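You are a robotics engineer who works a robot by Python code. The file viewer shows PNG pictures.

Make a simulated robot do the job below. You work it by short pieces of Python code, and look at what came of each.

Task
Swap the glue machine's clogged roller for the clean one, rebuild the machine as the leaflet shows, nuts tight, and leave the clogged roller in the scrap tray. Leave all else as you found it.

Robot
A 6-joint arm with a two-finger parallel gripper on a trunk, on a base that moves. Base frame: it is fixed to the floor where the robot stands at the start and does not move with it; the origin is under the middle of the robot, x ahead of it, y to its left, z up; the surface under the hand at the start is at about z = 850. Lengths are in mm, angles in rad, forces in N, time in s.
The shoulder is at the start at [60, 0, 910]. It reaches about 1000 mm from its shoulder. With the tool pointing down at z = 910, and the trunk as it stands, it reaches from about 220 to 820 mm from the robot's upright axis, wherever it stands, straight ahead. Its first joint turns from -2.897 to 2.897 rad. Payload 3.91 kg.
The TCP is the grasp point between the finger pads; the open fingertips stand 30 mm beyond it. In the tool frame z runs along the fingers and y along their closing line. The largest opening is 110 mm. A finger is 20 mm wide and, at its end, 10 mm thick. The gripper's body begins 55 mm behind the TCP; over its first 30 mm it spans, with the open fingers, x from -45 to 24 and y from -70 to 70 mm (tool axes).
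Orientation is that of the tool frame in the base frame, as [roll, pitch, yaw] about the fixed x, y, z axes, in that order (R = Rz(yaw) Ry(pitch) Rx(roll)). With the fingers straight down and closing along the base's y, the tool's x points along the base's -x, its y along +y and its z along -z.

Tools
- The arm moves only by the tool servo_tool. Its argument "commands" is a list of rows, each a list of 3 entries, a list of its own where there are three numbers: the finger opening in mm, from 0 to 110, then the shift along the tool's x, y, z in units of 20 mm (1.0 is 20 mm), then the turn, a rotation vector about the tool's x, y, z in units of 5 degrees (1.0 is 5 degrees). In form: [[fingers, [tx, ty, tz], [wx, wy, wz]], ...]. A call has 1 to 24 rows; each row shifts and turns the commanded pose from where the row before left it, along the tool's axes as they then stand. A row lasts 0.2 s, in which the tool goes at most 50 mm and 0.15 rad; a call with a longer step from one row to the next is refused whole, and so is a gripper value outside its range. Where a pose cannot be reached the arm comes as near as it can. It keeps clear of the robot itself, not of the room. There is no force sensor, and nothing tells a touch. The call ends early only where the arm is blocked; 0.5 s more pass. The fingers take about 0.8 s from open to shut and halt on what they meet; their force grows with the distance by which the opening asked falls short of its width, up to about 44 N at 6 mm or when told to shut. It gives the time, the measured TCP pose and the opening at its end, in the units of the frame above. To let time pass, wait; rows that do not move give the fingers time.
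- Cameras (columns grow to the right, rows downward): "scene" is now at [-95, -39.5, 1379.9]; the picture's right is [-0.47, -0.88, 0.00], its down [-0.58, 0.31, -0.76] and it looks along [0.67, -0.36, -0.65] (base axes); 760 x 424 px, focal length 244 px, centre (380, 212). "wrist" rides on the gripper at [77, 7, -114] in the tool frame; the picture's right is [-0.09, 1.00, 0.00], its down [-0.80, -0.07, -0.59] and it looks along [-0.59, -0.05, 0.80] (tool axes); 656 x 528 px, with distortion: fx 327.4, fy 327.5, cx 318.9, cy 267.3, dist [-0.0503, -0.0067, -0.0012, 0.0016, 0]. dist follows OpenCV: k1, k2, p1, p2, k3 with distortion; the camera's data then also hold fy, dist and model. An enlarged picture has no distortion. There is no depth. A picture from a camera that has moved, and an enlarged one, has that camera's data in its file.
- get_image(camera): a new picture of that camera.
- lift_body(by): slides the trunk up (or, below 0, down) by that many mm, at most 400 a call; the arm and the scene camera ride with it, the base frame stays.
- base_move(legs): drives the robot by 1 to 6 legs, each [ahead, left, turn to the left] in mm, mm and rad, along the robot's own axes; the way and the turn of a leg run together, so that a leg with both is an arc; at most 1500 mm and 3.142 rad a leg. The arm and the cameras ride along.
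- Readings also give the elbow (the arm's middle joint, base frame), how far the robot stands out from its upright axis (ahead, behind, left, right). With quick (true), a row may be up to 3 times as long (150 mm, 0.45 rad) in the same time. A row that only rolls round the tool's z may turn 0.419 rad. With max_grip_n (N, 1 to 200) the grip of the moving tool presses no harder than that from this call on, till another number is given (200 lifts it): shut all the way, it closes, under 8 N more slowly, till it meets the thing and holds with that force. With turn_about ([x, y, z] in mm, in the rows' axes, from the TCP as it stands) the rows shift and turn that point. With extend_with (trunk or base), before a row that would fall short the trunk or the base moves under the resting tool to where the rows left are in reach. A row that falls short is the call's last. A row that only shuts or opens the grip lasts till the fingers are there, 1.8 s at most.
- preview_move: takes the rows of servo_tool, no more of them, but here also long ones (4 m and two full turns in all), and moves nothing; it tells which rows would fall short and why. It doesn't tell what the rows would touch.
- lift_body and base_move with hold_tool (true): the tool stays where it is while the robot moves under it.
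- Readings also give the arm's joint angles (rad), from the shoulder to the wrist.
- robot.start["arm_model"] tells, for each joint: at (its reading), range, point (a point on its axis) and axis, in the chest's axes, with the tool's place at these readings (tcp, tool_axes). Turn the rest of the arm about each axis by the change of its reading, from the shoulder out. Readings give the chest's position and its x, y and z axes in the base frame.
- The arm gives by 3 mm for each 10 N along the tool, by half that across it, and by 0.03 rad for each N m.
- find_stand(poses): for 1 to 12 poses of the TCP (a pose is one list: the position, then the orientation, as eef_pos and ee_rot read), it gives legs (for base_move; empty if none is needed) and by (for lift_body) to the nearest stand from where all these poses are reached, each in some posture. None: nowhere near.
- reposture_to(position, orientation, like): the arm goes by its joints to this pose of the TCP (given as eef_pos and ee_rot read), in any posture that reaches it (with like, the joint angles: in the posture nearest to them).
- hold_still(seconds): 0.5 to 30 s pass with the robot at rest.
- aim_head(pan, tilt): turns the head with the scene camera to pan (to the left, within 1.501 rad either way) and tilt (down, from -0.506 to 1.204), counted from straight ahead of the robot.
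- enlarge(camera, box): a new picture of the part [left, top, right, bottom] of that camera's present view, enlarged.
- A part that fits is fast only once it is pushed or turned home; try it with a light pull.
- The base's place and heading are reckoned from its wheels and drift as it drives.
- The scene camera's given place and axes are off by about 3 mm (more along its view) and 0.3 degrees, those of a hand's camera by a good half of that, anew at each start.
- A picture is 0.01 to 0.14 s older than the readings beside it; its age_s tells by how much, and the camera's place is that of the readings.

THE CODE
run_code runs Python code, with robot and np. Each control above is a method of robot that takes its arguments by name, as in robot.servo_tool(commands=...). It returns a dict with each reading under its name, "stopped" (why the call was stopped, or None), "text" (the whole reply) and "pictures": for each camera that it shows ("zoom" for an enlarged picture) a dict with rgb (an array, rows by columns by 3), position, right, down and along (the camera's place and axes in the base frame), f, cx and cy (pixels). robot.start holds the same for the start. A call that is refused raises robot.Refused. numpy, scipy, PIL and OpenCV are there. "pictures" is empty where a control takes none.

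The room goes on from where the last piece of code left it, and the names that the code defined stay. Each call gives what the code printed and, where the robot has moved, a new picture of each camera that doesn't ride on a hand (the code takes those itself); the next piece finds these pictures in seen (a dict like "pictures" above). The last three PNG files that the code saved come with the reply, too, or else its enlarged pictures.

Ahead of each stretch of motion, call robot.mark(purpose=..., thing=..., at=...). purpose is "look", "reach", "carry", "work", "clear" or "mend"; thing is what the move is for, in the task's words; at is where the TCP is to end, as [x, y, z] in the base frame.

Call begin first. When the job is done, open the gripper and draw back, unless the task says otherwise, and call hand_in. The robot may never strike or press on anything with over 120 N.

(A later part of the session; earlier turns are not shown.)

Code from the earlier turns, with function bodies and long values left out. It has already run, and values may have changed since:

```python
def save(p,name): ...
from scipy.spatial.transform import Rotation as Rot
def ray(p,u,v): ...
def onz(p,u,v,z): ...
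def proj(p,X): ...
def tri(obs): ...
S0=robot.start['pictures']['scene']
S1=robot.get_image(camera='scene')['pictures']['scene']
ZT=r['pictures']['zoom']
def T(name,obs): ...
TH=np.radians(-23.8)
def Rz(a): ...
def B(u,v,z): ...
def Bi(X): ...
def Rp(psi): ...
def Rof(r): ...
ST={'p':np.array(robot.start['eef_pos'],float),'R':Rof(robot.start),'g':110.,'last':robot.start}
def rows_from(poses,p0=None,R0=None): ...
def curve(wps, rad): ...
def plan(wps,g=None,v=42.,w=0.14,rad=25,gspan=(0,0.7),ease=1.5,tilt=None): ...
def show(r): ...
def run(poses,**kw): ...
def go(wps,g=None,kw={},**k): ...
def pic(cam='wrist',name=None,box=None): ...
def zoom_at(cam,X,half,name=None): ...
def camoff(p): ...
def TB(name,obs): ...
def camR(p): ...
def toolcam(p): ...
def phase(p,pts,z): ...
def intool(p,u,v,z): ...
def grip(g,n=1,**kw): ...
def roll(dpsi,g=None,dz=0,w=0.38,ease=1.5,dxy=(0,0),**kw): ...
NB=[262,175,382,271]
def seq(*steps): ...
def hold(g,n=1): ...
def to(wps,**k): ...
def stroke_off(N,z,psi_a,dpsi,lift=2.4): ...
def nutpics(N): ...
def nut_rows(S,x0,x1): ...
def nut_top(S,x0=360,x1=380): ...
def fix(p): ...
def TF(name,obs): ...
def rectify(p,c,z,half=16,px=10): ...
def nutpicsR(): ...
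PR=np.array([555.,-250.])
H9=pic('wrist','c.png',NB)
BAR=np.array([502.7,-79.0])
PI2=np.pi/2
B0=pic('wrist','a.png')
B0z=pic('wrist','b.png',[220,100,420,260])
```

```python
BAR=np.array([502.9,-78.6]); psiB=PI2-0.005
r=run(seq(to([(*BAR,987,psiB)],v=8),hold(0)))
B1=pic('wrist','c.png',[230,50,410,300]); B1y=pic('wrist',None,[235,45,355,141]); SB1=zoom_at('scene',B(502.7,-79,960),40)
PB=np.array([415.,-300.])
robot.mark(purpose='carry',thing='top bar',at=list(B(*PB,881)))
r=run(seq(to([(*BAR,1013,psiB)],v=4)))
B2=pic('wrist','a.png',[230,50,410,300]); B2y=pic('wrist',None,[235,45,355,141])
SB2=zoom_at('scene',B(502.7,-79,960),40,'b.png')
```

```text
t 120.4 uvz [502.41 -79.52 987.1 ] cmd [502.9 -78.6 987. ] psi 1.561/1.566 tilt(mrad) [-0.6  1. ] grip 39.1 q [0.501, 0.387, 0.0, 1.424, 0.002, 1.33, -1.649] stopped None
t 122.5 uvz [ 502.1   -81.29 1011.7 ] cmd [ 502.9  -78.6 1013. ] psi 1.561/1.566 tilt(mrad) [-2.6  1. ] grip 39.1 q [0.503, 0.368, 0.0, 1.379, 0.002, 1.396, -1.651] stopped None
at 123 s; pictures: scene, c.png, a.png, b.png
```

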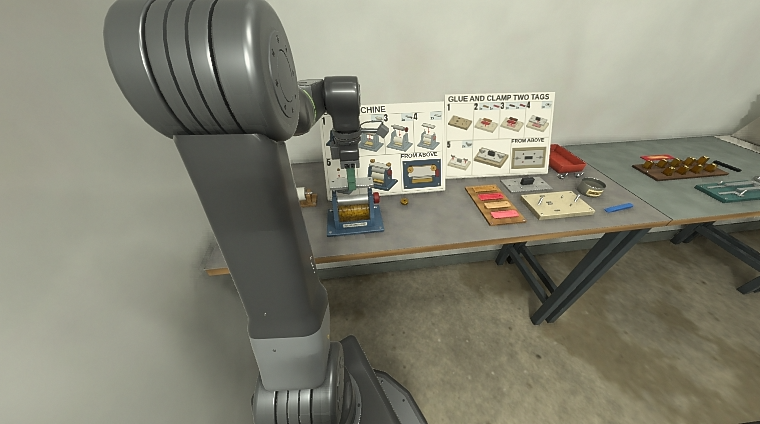

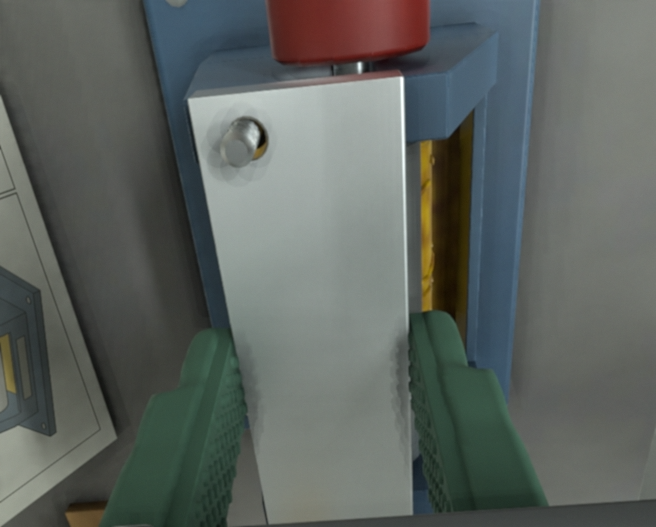

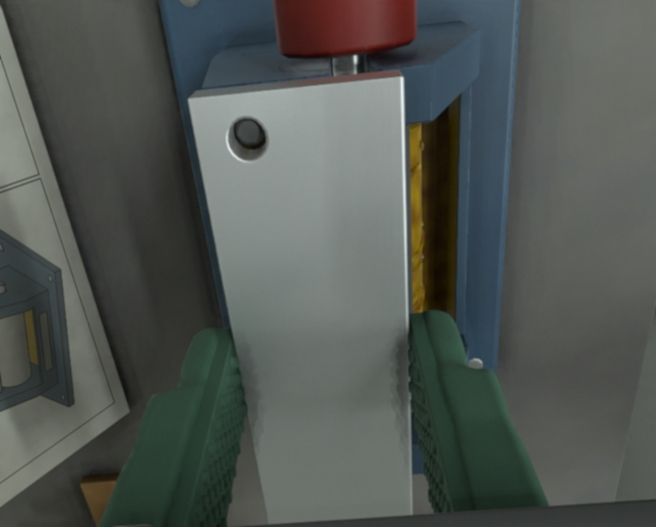

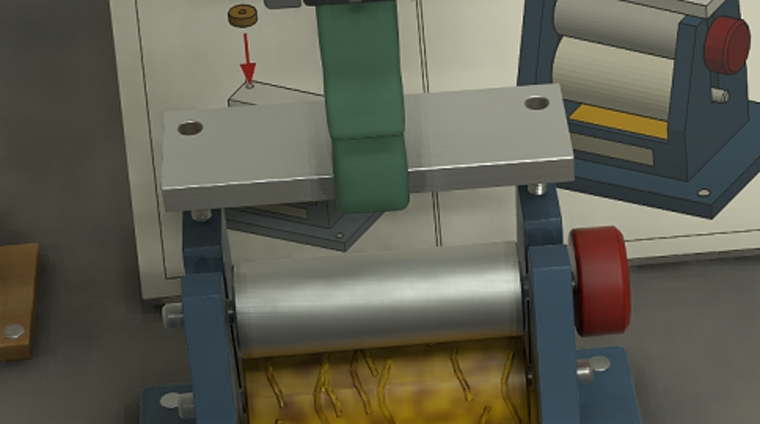

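```python
r=run(seq(to([(495,-100,1030,psiB),(*PB,1025,psiB),(*PB,891,psiB)],v=42,rad=[15,55]),to([(*PB,880,psiB)],v=4,ease=1)))
B3=pic('wrist','c.png',[230,50,410,300]); print(Bi(B3['position']-ST['R']@np.array([77,7,-114.])))
robot.mark(purpose='clear',thing='top bar',at=list(B(*PB,880)))
r=grip(54)
B4=pic('wrist','a.png',[230,50,410,300]); B4y=pic('wrist',None,[235,45,355,141])
SB4=zoom_at('scene',B(*PB,860),40,'b.png')
```

```text
t 125.5 uvz [ 412.68 -301.29  880.5 ] cmd [ 415. -300.  880.] psi 1.561/1.566 tilt(mrad) [-2.6  1. ] grip 39.1 q [1.018, 0.557, 0.0, 1.508, 0.0, 1.079, -2.164] stopped None
[ 414.51 -301.2   880.1 ]
t 126.3 uvz [ 413.71 -301.16  880.5 ] cmd [ 415. -300.  880.] psi 1.563/1.566 tilt(mrad) [-0.6  3. ] grip 53.9 q [1.019, 0.559, 0.0, 1.508, 0.002, 1.075, -2.168] stopped None
at 126 s; pictures: scene, c.png, a.png, b.png
```

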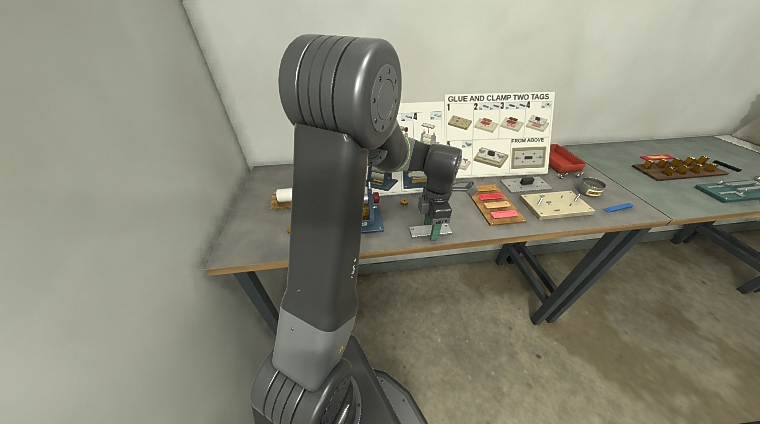

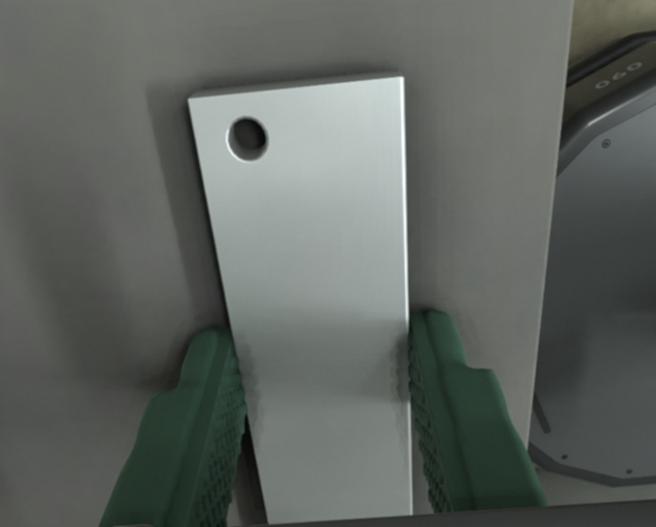

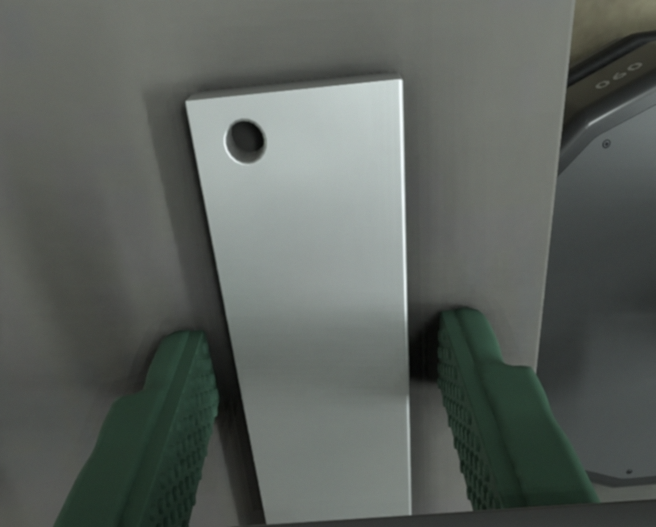

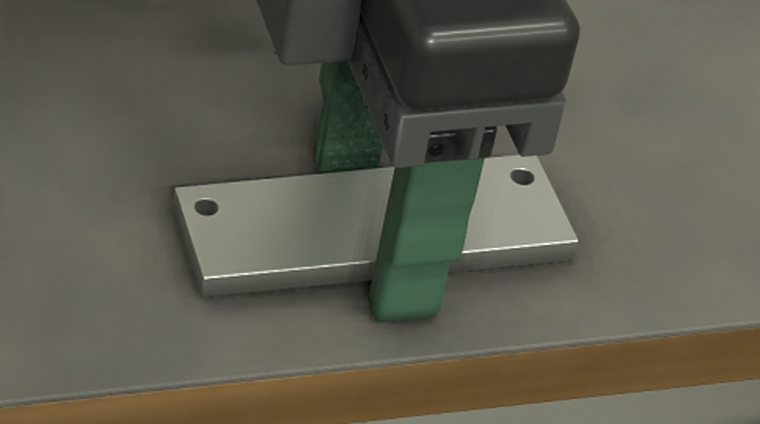

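```python
SR_=np.array([491.5,-80.0])
robot.mark(purpose='reach',thing='steel roller',at=list(B(*SR_,954)))
r=run(seq(to([(*PB,1030,psiB),(*SR_,1030,psiB),(*SR_,992,psiB)],g=46,v=42,rad=[60,22],gspan=(0.3,1))))
C0=pic('wrist','a.png',[220,20,420,300]); C0y=pic('wrist','b.png',[255,40,395,152])
SC0=zoom_at('scene',B(491,-79,935),40,'c.png')
print(Bi(C0['position']-ST['R']@np.array([77,7,-114.])))
```

```text
t 128.9 uvz [489.93 -81.2  990.4 ] cmd [491.5 -80.  992. ] psi 1.561/1.566 tilt(mrad) [-2.6  1. ] grip 45.9 q [0.506, 0.36, 0.0, 1.45, 0.0, 1.333, -1.653] stopped None
[491.2 -81.8 989.3]
at 129 s; pictures: scene, a.png, b.png, c.png
```

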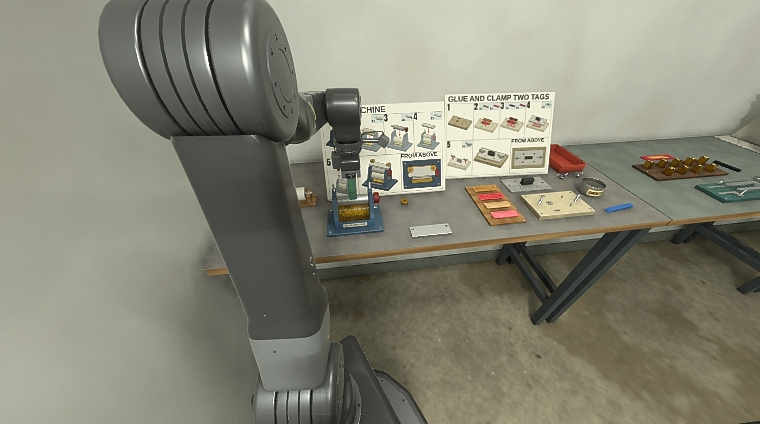

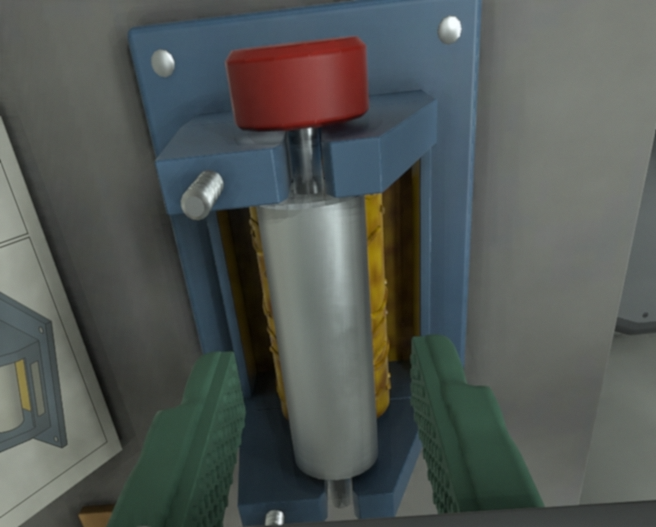

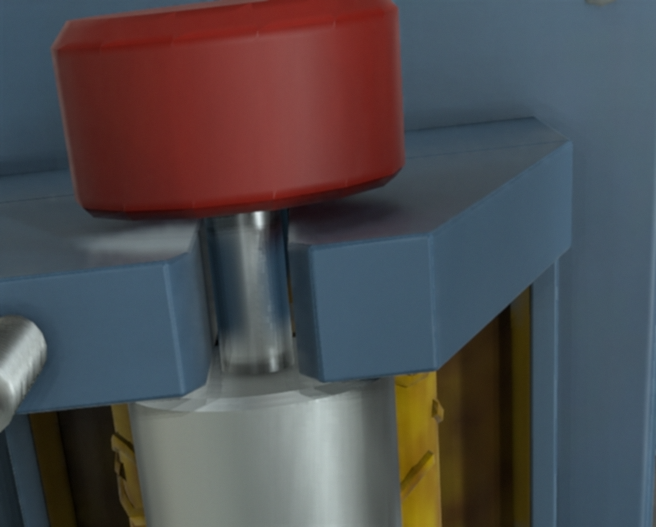

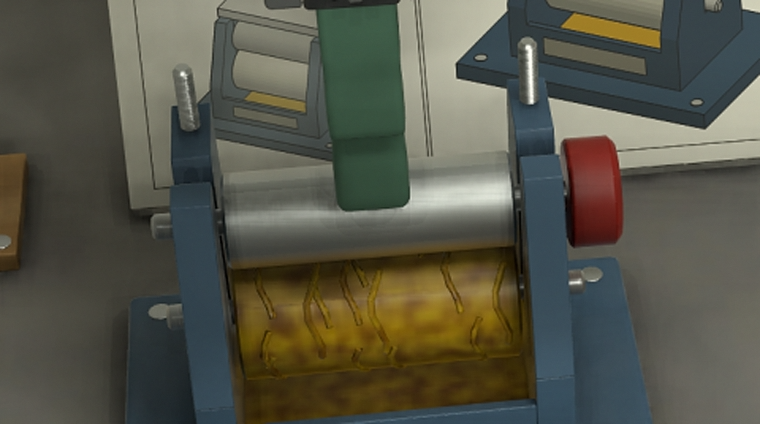

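```python
def cylfit(p,edgeL,edgeR,z):
    # axis y at given tool z from the two silhouette edges
    out=[]
    for a,b in zip(edgeL,edgeR):
        A=intool(p,*a,z);Bq=intool(p,*b,z); out.append((0.5*(A+Bq),abs(Bq[1]-A[1])))
    return out
print(cylfit(C0,[(258,215),(294,455)],[(365,205),(377,448)],56))
print('shaft',cylfit(C0y,[(211,260),(221,360)],[(285,252),(293,352)],56),cylfit(C0,[(331,495)],[(351,495)],56))
print('knob',cylfit(C0y,[(54,50),(74,190)],[(399,10),(404,160)],56))
zt=990-956.5
for uv in [(167,264),(179,396),(312,246),(324,380),(432,236),(437,369)]: print(uv,intool(C0y,*uv,zt))
print('stud top',intool(C0,195,205,990-977.3))
print('roller ends',intool(C0y,262,412,56-15),intool(C0,336,480,56-15))
C0x=pic('wrist','a.png',[270,225,380,313])
```

```text
[(array([37.11, -0.65, 56.  ]), np.float64(29.035218387877038)), (array([-42.63,  -0.51,  56.  ]), np.float64(29.091159100235416))]
shaft [(array([52.46, -0.63, 56.  ]), np.float64(7.718530720811694)), (array([42.87, -0.71, 56.  ]), np.float64(7.792899834863412))] [(array([-62.27,   0.01,  56.  ]), np.float64(7.339899241591633))]
knob [(array([71.78, -0.67, 56.  ]), np.float64(33.30337412767659)), (array([59.75, -0.81, 56.  ]), np.float64(33.39137861054885))]
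(167, 264) [55.58 -6.98 33.5 ]
(179, 396) [44.42 -7.43 33.5 ]
(312, 246) [55.85  6.17 33.5 ]
(324, 380) [44.62  6.36 33.5 ]
(432, 236) [55.7  16.92 33.5 ]
(437, 369) [44.64 16.99 33.5 ]
stud top [ 49.99 -21.85  12.7 ]
roller ends [40.6  -0.09 41.  ] [-43.63  -0.55  41.  ]
at 129 s; pictures: a.png
```

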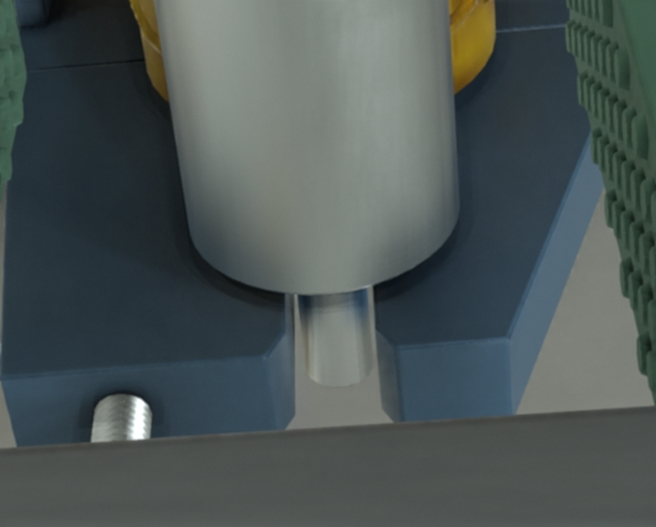

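```python
SR_=np.array([491.6,-79.8]); psiS=psiB+0.001
r=run(seq(to([(*SR_,953.5,psiS)],v=14),hold(0)))
C1=pic('wrist','c.png',[220,20,420,300]); print(Bi(C1['position']-ST['R']@np.array([77,7,-114.])))
PS=np.array([480.,-300.])
robot.mark(purpose='carry',thing='steel roller',at=list(B(*PS,886)))
r=run(seq(to([(*SR_,990,psiS)],v=7)))
C2=pic('wrist','a.png',[220,20,420,300])
SC2=zoom_at('scene',B(491,-79,945),40,'b.png')
```

```text
t 131.7 uvz [491.91 -80.98 953.1 ] cmd [491.6 -79.8 953.5] psi 1.561/1.567 tilt(mrad) [-3.6  3. ] grip 28.8 q [0.506, 0.398, 0.0, 1.511, 0.003, 1.234, -1.653] stopped None
[492.95 -81.97 952.2 ]
t 133.6 uvz [491.16 -80.76 989.5 ] cmd [491.6 -79.8 990. ] psi 1.561/1.567 tilt(mrad) [-3.6  3. ] grip 28.8 q [0.508, 0.361, 0.0, 1.449, 0.003, 1.333, -1.655] stopped None
at 134 s; pictures: scene, c.png, a.png, b.png
```

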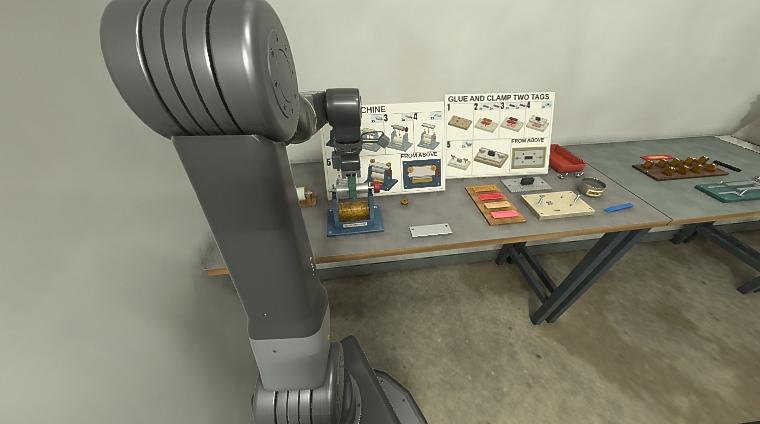

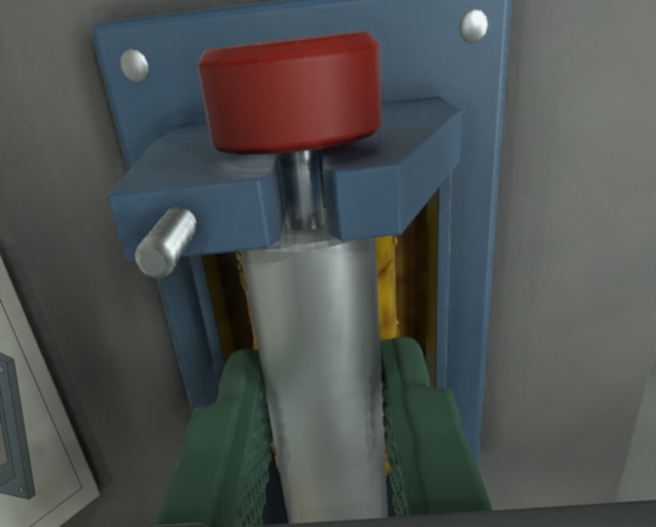

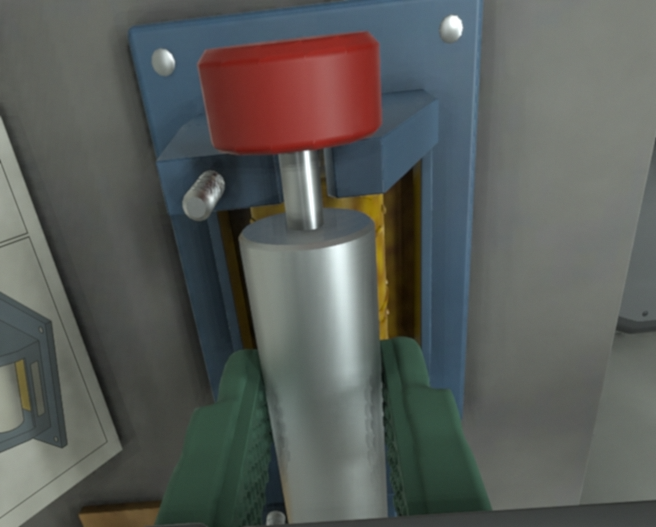

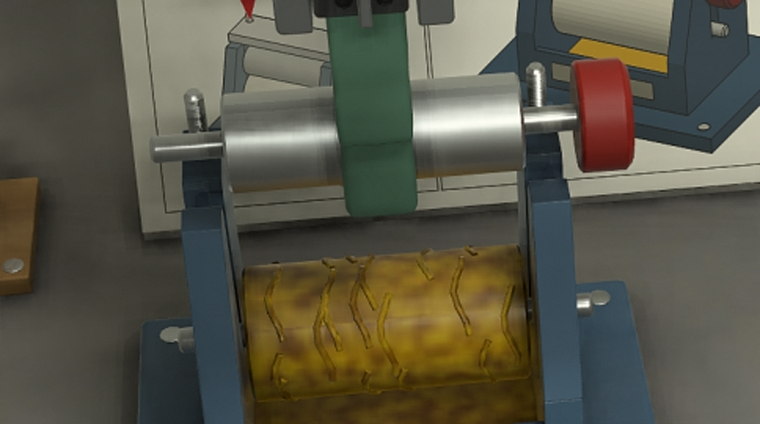

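```python
ST['tilt']=np.zeros(3)
_plan0=plan
def plan(wps,g=None,tilt=None,**k):
    ps=_plan0(wps,g,**k); t0=Rot.from_matrix(Rp(ST['psi']).T@ST['R']).as_rotvec(); t1=t0 if tilt is None else np.array(tilt,float)
    n=len(ps); return [(p,R@Rot.from_rotvec(t0+(t1-t0)*min(1,(i+1)/max(1,0.8*n))).as_matrix(),g_,s) for i,(p,R,g_,s) in enumerate(ps)]
r=run(seq(to([(*SR_,1040,psiS),(*PS,1035,psiS),(*PS,896,psiS)],v=42,rad=[22,50],tilt=[0,0.019,0]),to([(*PS,885,psiS)],v=3.5,ease=1)))
C3=pic('wrist','c.png',[220,20,420,300]); print(Bi(C3['position']-ST['R']@np.array([77,7,-114.])))
robot.mark(purpose='clear',thing='steel roller',at=list(B(*PS,885)))
r=grip(36)
C4=pic('wrist','a.png',[220,20,420,300])
SC4=zoom_at('scene',B(*PS,865),40,'b.png')
```

```text
t 137.3 uvz [ 478.75 -301.66  884.8 ] cmd [ 480. -300.  885.] psi 1.561/1.567 tilt(mrad) [ -5.7 -14.9] grip 28.8 q [0.941, 0.648, 0.0, 1.347, -0.019, 1.141, -2.08] stopped None
[ 480.28 -301.76  884.26]
t 138.3 uvz [ 478.35 -301.5   885.  ] cmd [ 480. -300.  885.] psi 1.561/1.567 tilt(mrad) [  3.4 -19. ] grip 35.9 q [0.942, 0.644, 0.0, 1.353, -0.014, 1.133, -2.084] stopped None
at 138 s; pictures: scene, c.png, a.png, b.png
```

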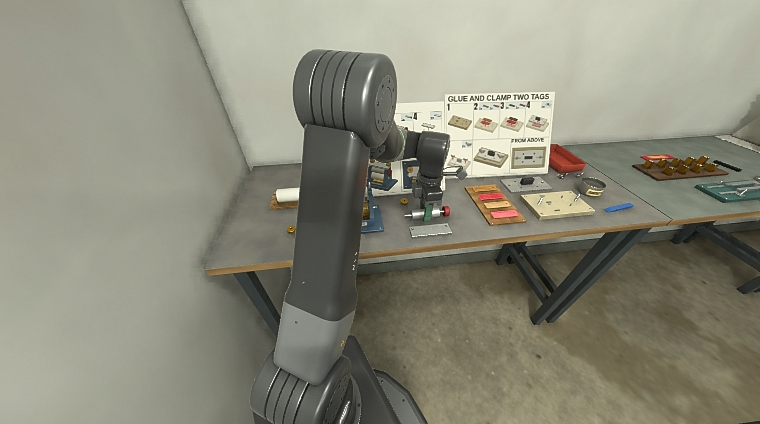

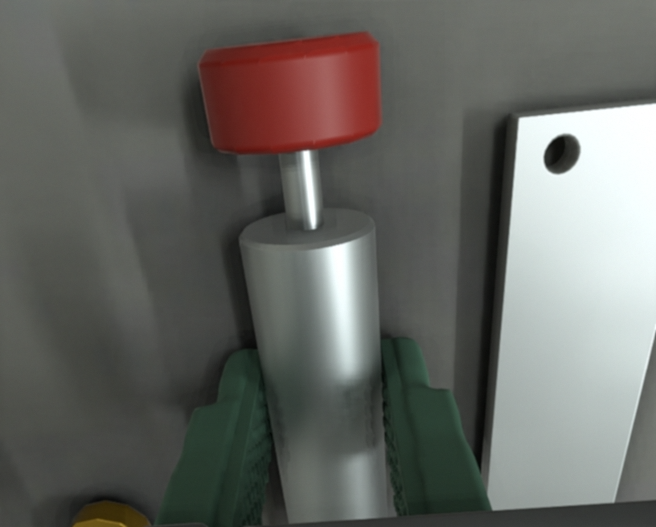

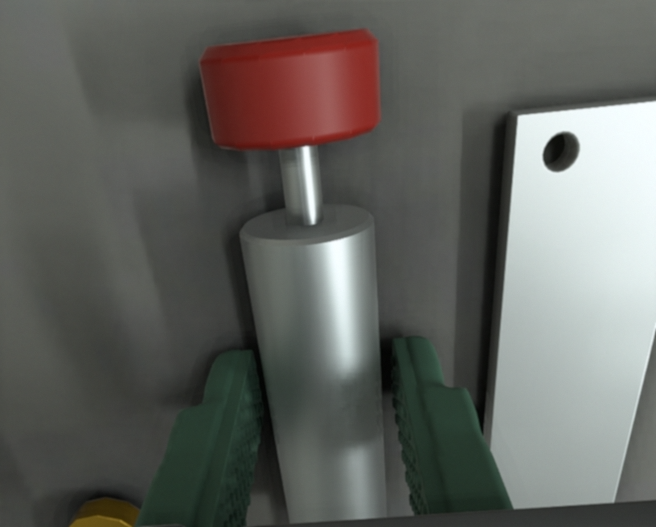

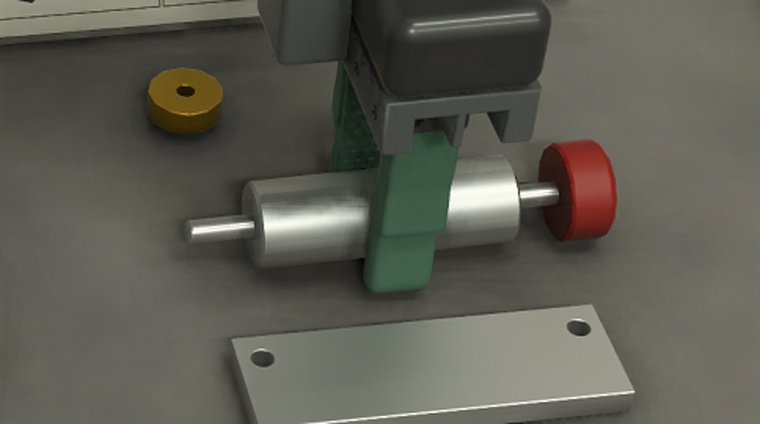

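```python
GR=np.array([491.6,-83.0])
robot.mark(purpose='reach',thing='clogged roller',at=list(B(*GR,920)))
r=run(seq(hold(46),to([(*PS,1030,psiS),(*GR,1030,psiS),(*GR,985,psiS)],g=56,v=42,rad=[60,22],gspan=(0.3,1),tilt=[0,0,0])))
D0=pic('wrist','a.png',[220,20,420,300]); D0y=pic('wrist','b.png',[250,70,410,200])
SD0=zoom_at('scene',B(491,-79,915),45,'c.png')
print(Bi(D0['position']-ST['R']@np.array([77,7,-114.])))
```

```text
t 141.3 uvz [492.76 -80.93 984.4 ] cmd [491.6 -83.  985. ] psi 1.562/1.567 tilt(mrad) [ 0.6 -4. ] grip 55.8 q [0.506, 0.368, 0.0, 1.457, -0.005, 1.316, -1.651] stopped None
[493.91 -81.43 984.1 ]
at 141 s; pictures: scene, a.png, b.png, c.png
```

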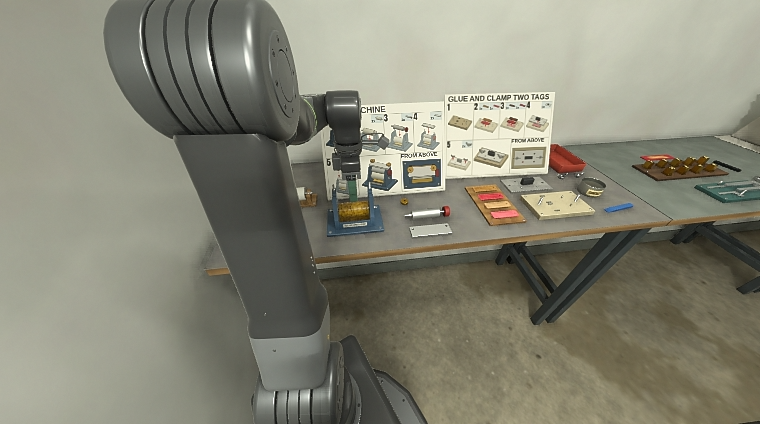

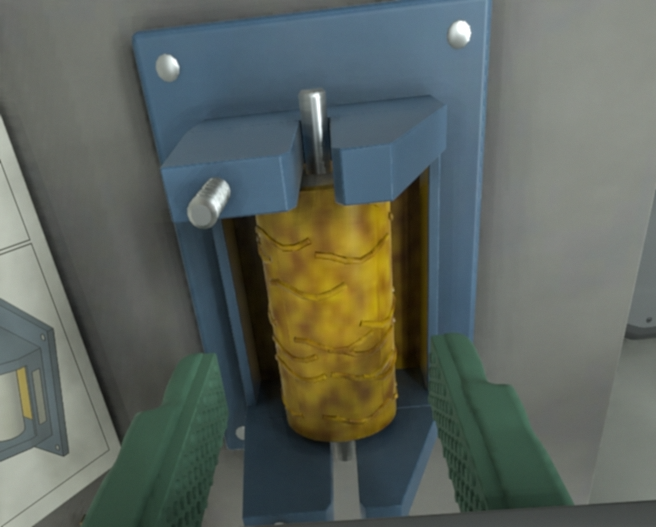

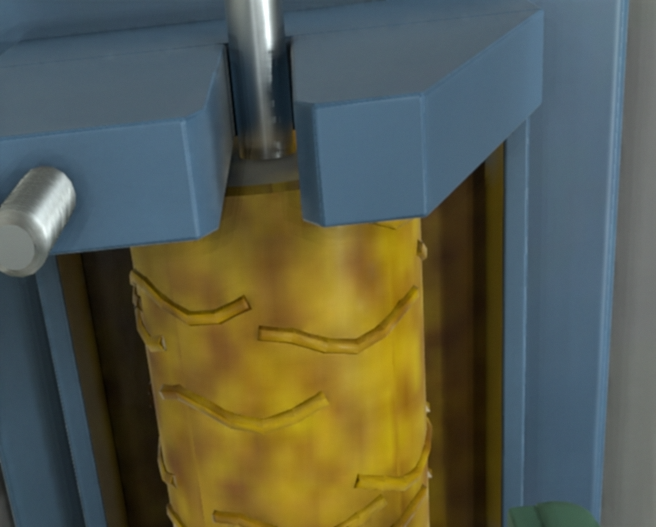

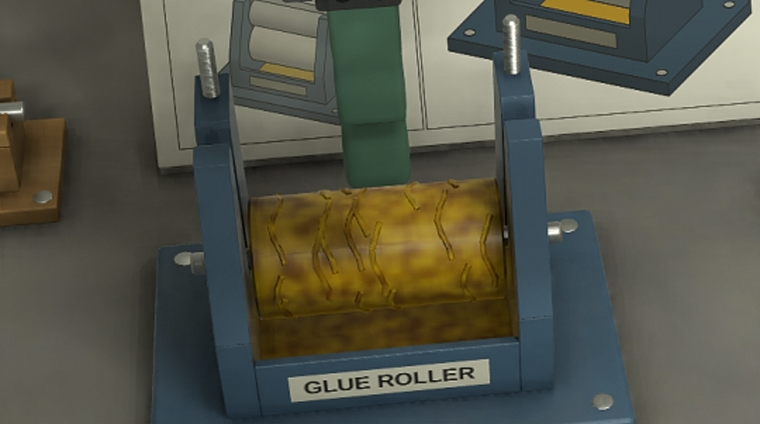

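```python
zr=984.3-898
print(cylfit(D0,[(256,218),(287,412)],[(392,206),(397,405)],zr))
print('shaft',cylfit(D0,[(300,98),(334,455)],[(324,96),(355,454)],zr),intool(D0,312,90,zr),intool(D0,345,462,zr-4))
print('stud',intool(D0,201,214,984.3-977.3))
TF('trough front top inner R',[(D0y,504,141),(SD0,519,336)])
TF('trough front top outer R',[(D0y,529,122),(SD0,520,347)])
for z in (100,105,110): print(z,intool(D0y,504,300,z),intool(D0y,527,300,z),intool(D0y,66,300,z),intool(D0y,44,300,z))
print('ends',intool(D0y,265,193,zr-21),intool(D0,345,442,zr-21))
```

```text
[(array([29.25,  1.87, 86.3 ]), np.float64(43.471852987932806)), (array([-43.52,   2.32,  86.3 ]), np.float64(43.029085983512005))]
shaft [(array([60.62,  1.39, 86.3 ]), np.float64(6.921216772304346)), (array([-65.52,   1.82,  86.3 ]), np.float64(8.66331084929959))] [62.32  1.57 86.3 ] [-66.45   1.86  82.3 ]
stud [ 49.44 -19.77   7.  ]
trough front top inner R [ 455.91 -120.93  884.08] [2.4 2.4]
trough front top outer R [ 452.07 -121.82  882.01] [1.4 1.4]
100 [ 13.79  37.22 100.  ] [ 13.46  40.93 100.  ] [ 20.05 -33.32 100.  ] [ 20.37 -36.87 100.  ]
105 [ 12.34  37.93 105.  ] [ 12.01  41.72 105.  ] [ 18.75 -34.26 105.  ] [ 19.07 -37.89 105.  ]
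110 [ 10.89  38.64 110.  ] [ 10.55  42.51 110.  ] [ 17.44 -35.2  110.  ] [ 17.77 -38.9  110.  ]
ends [40.07  1.35 65.3 ] [-45.2    2.93  65.3 ]
at 141 s; pictures: none, as the robot has not moved
```

```python
GR=np.array([490.6,-82.0])
r=run(seq(to([(*GR,920,psiS)],v=20),hold(0)))
D1=pic('wrist','c.png',[220,20,420,300]); print(Bi(D1['position']-ST['R']@np.array([77,7,-114.])))
robot.mark(purpose='carry',thing='clogged roller',at=list(B(735,-955,905)))
r=run(seq(to([(*GR,992,psiS)],v=9)))
D2=pic('wrist','a.png',[220,20,420,300])
SD2=zoom_at('scene',B(491,-79,935),45,'b.png')
```

```text
t 143.8 uvz [490.39 -83.73 918.2 ] cmd [490.6 -82.  920. ] psi 1.562/1.567 tilt(mrad) [-4.6 -4. ] grip 42.6 q [0.508, 0.436, 0.0, 1.566, -0.003, 1.14, -1.655] stopped None
[491.24 -82.06 919.1 ]
t 146.3 uvz [490.2  -83.04 991.3 ] cmd [490.6 -82.  992. ] psi 1.562/1.567 tilt(mrad) [-4.6 -2. ] grip 42.6 q [0.51, 0.36, 0.0, 1.447, -0.003, 1.335, -1.656] stopped None
at 146 s; pictures: scene, c.png, a.png, b.png
```

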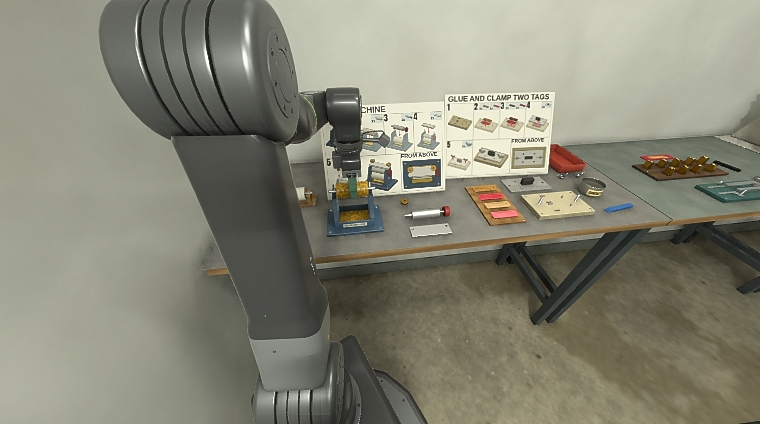

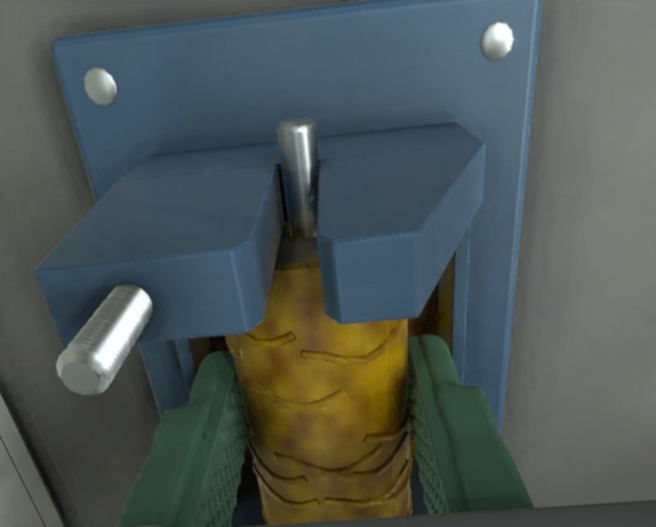

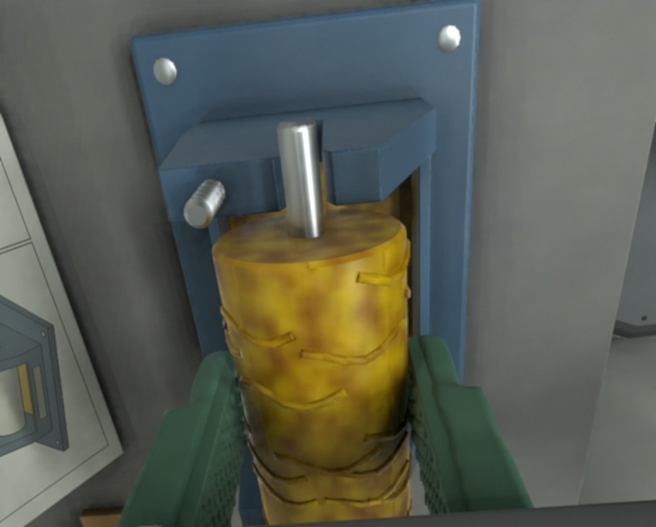

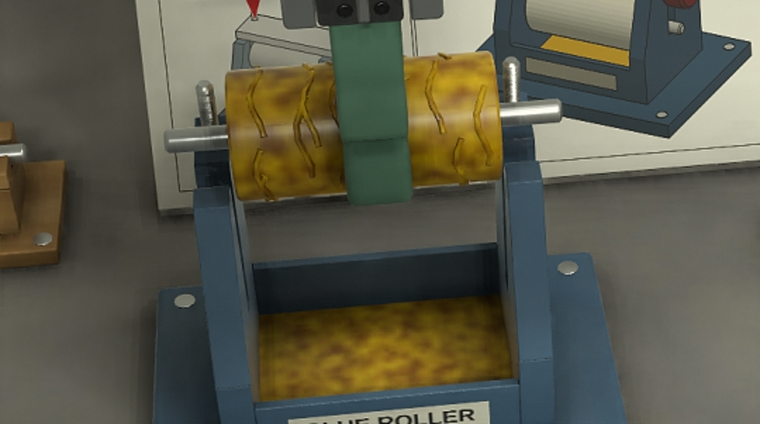

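```python
for n,uv in dict(leg1=(387,327),leg1b=(337,299),stool=(631,352),stool2=(634,316),rug1=(446,423),rug2=(522,226),leg2=(458,229)).items(): print(n,Bi(onz(S1,*uv,0)))
print('leg',Bi(onz(S0,550,336,0)),Bi(onz(S0,564,336,0)))
for n,uv in dict(stooltop=(660,262),b=(668,293)).items(): print(n,Bi(onz(S1,*uv,450)))
Sx=pic('scene'); 
for n,uv in dict(a=(395,362),b=(360,345),c=(418,400),d=(262,385)).items(): print(n,onz(Sx,*uv,300))
save(Sx,'a.png'); pic('scene','b.png',[230,300,450,424])
def ori(psi): return [float(x) for x in Rot.from_matrix(Rp(psi)).as_euler('xyz')]
print(robot.find_stand(poses=[[*B(735,-960,900)]+ori(0),[*B(735,-960,1020)]+ori(0)])['text'])
```

```text
leg1 [  426.1  -1022.08     0.  ]
leg1b [  849.02 -1013.45    -0.  ]
stool [ -847.06 -1674.76     0.  ]
stool2 [ -912.56 -2015.18     0.  ]
rug1 [ -67.59 -751.82    0.  ]
rug2 [ -136.89 -2876.57     0.  ]
leg2 [  421.88 -2430.73     0.  ]
leg [  420.62 -1039.59    -0.  ] [  414.98 -1115.62     0.  ]
stooltop [ -858.05 -2001.07   450.  ]
b [ -823.96 -1691.68   450.  ]
a [ 153.2  -267.76  300.  ]
b [ 280.68 -179.64  300.  ]
c [  10.21 -269.83  300.  ]
d [348.09 195.24 300.  ]
legs: [[0.0, -675.0, 0.0]]
by: 0.0
at 146 s; pictures: scene, a.png, b.png
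```

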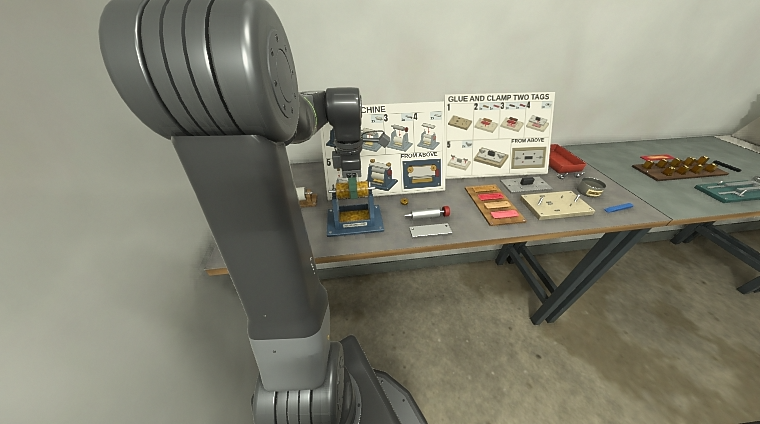

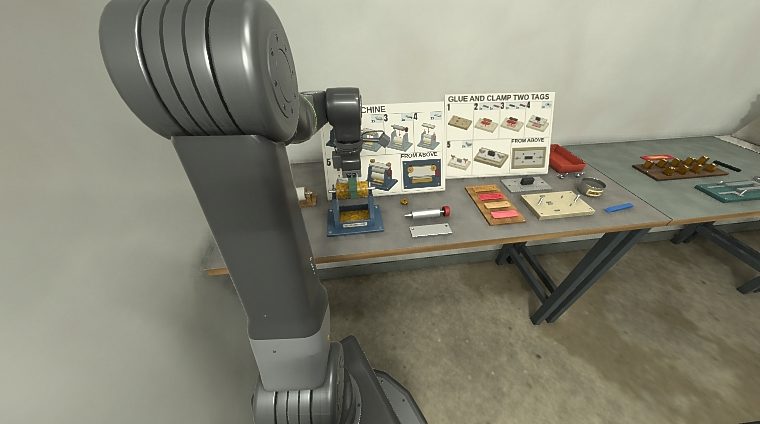

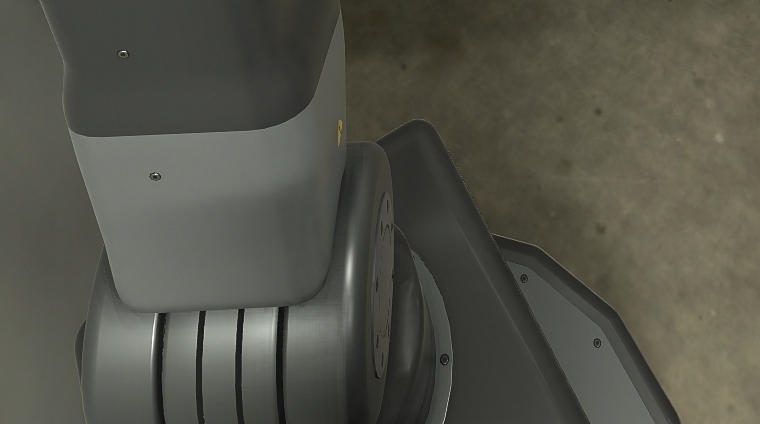

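```python
r=run(seq(to([(*GR,1045,psiS)],v=30)))
pre=dict(ST); pose0=ST['last']['robot x, y, heading']
d=Rz(TH)@np.array([20,-780,0.]); print(d)
r=robot.base_move(legs=[[float(d[0]),float(d[1]),0.0]]); print(r['text'])
def rebase(r,pose0):
    x0,y0,h0=pose0; x1,y1,h1=r['robot x, y, heading']; M=Rz(h1-h0)
    ST['p']=M@(ST['p']-np.array([x0,y0,0]))+np.array([x1,y1,0]); ST['R']=M@ST['R']; ST['psi']+=h1-h0; ST['last']=r; show(r)
rebase(r,pose0)
S3=pic('scene')
T1=zoom_at('scene',B(745,-930,880),60,'a.png')
```

```text
t 147.5 uvz [ 488.79  -83.56 1045.9 ] cmd [ 490.6  -82.  1045. ] psi 1.562/1.567 tilt(mrad) [-4.6 -2. ] grip 42.6 q [0.51, 0.323, 0.0, 1.342, -0.003, 1.478, -1.656] stopped None
[-296.47 -721.74    0.  ]
time_s: 151.7
eef_pos: [109.2, -993.5, 1046.3]
ee_rot: [3.138, -0.003, -2.002]
grip_width: 42.6
joint angles: [0.515, 0.298, 0.0, 1.358, -0.002, 1.477, -1.662]
elbow: [-171.9, -753.6, 1335.4]
trunk travel left (down, up): [-325.0, 215.0]
robot x, y, heading: [-299.8, -712.5, -0.008]
stands out: [494.0, 280.0, 280.0, 368.0]
chest position: [-295.0, -718.6, 911.3]
chest axes: [[0.9999, -0.0077, -0.0091], [0.0078, 1.0, 0.0027], [0.0091, -0.0028, 1.0]]
head pan, tilt: [-0.55, 0.723]
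t 151.7 uvz [ 500.84 -864.95 1046.3 ] cmd [ 502.68 -860.45 1045.  ] psi 1.555/1.558 tilt(mrad) [-3.6 -2.9] grip 42.6 q [0.515, 0.298, 0.0, 1.358, -0.002, 1.477, -1.662] stopped None
at 152 s; pictures: scene, a.png
```

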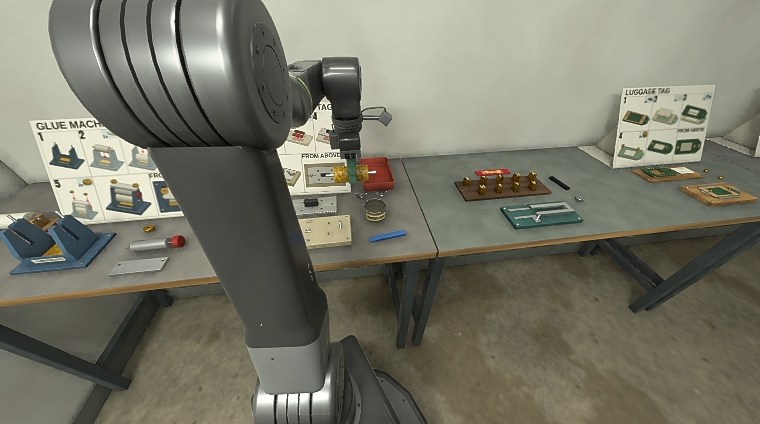

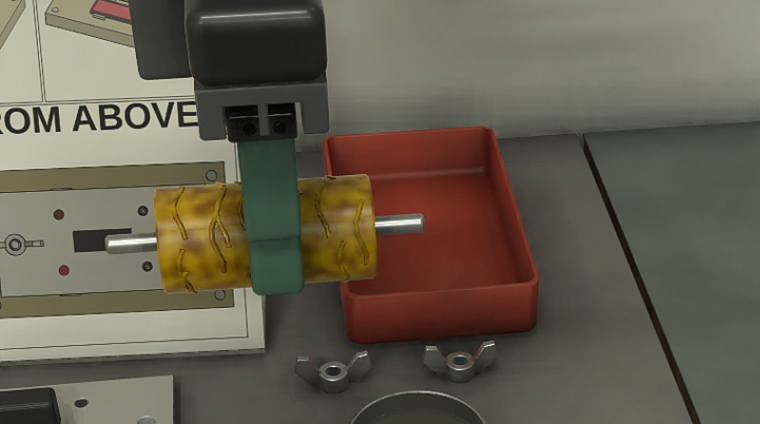

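```python
for n,uv in dict(FL=(340,297),FR=(539,289),BR=(493,127),BL=(322,136)).items(): print('rim',n,Bi(onz(T1,*uv,884)))
for n,uv in dict(FL=(348,342),FR=(536,331),leaf=(265,352),tableBR=(583,133),nut=(461,370)).items(): print('bottom',n,Bi(onz(T1,*uv,850)))
print(Bi(tri([(T1,539,289),(ZT,468,199)])[0]),Bi(tri([(T1,493,127),(ZT,317,153)])[0]),Bi(tri([(T1,265,352),(ZT,338,308)])[0]))
vl=Bi(onz(T1,265,352,850))[1]
o,dd=ray(S0,578,98); t=(vl-Bi(o)[1])/(Rz(-TH)@dd)[1]; print('leaf top',Bi(o+dd*t))
print(robot.preview_move(commands=rows_from([(B(600,-960,1030),Rp(0.8),0),(B(735,-960,1000),Rp(0),0),(B(735,-960,895),Rp(0),0)]))['text'])
Wt=pic('wrist','a.png')
print('roller shaft end in tool',intool(D2,299,123,21),'face',intool(D2,306,236,21))
```

```text
rim FL [ 653.82 -896.23  884.  ]
rim FR [  646.1  -1006.65   884.  ]
rim BR [  827.74 -1010.63   884.  ]
rim BL [ 831.43 -900.69  884.  ]
bottom FL [ 657.33 -899.58  850.  ]
bottom FR [  652.78 -1007.57   850.  ]
bottom leaf [ 654.51 -852.28  850.  ]
bottom tableBR [  871.11 -1080.91   850.  ]
bottom nut [ 622.83 -959.51  850.  ]
[  658.97 -1008.76   879.94] [  836.04 -1011.93   881.12] [ 658.62 -852.19  850.04]
leaf top [ 803.71 -852.28 1115.74]
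every row is in reach
roller shaft end in tool [61.49  0.17 21.  ] face [39.84 -0.81 21.  ]
at 152 s; pictures: scene, a.png
```

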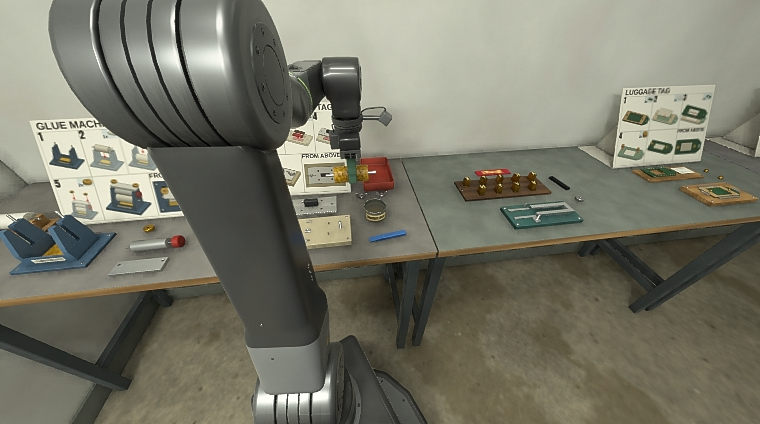

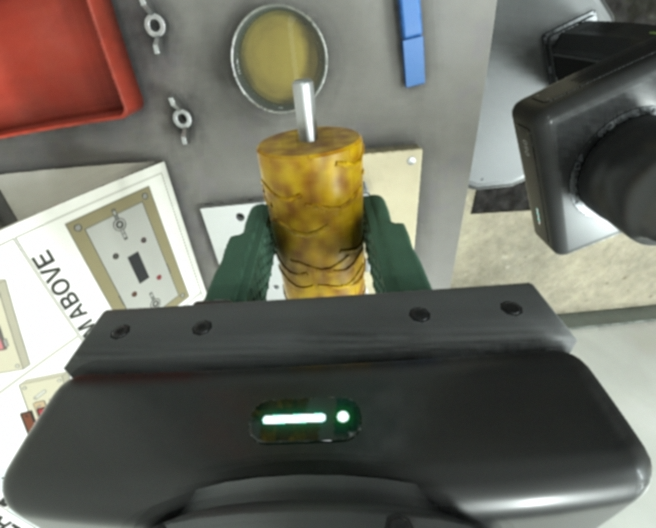

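```python
TR=np.array([741.,-954.])
robot.mark(purpose='carry',thing='clogged roller',at=list(B(*TR,896)))
r=run(seq(to([(590,-950,1025,0.25),(*TR,985,-0.01),(*TR,935,-0.01)],v=40,w=0.14,rad=[50,30])))
T2=pic('wrist','a.png'); T3=zoom_at('scene',B(745,-940,900),60,'b.png')
```

```text
t 156.0 uvz [ 735.3  -957.94  935.1 ] cmd [ 741. -954.  935.] psi -0.006/-0.010 tilt(mrad) [-3.   0.6] grip 42.6 q [0.614, 0.972, 0.0, 0.592, 0.002, 1.573, -0.199] stopped None
at 156 s; pictures: scene, a.png, b.png
```

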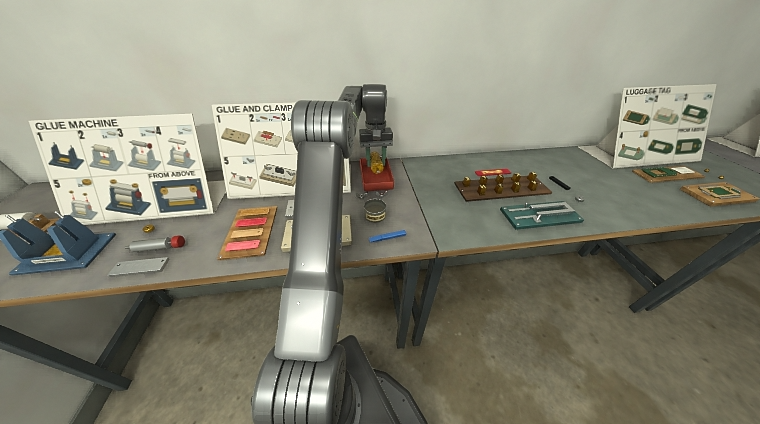

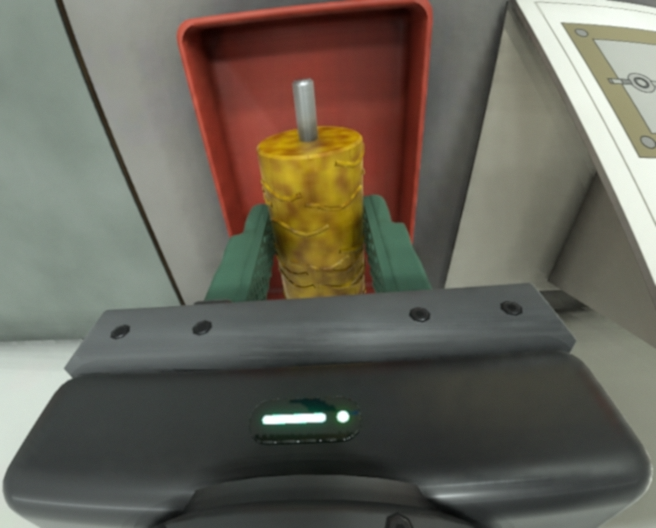

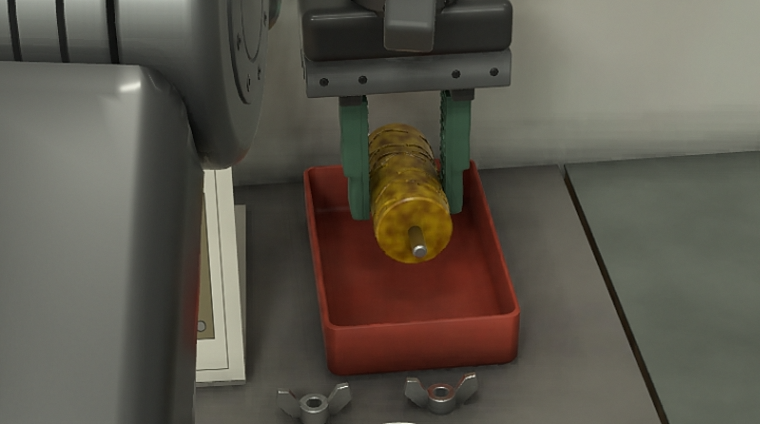

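```python
for uv in [(310,14),(187,60),(230,225),(424,50),(410,215)]: print(intool(T2,*uv,54))
TR=np.array([744.,-952.5])
r=run(seq(to([(*TR,904,-0.01)],v=14),to([(*TR,894.5,-0.01)],v=3.5,ease=1)))
T4=pic('wrist','c.png',[170,0,460,300])
robot.mark(purpose='clear',thing='clogged roller',at=list(B(560,-900,1030)))
r=grip(54)
T5=pic('wrist','a.png',[170,0,460,300]); T6=zoom_at('scene',B(745,-940,900),60,'b.png')
```

```text
[82.98  3.76 54.  ]
[ 71.81 -52.62  54.  ]
[-12.44 -53.25  54.  ]
[65.89 52.24 54.  ]
[-15.24  51.47  54.  ]
t 158.1 uvz [ 741.9  -957.54  896.8 ] cmd [ 744.  -952.5  894.5] psi -0.011/-0.010 tilt(mrad) [-3.   0.6] grip 42.6 q [0.611, 1.005, 0.0, 0.637, 0.002, 1.492, -0.195] stopped None
t 158.8 uvz [ 741.08 -956.92  896.6 ] cmd [ 744.  -952.5  894.5] psi -0.014/-0.010 tilt(mrad) [-5.   2.7] grip 53.3 q [0.613, 1.007, 0.0, 0.637, 0.003, 1.492, -0.188] stopped None
at 159 s; pictures: scene, c.png, a.png, b.png
```

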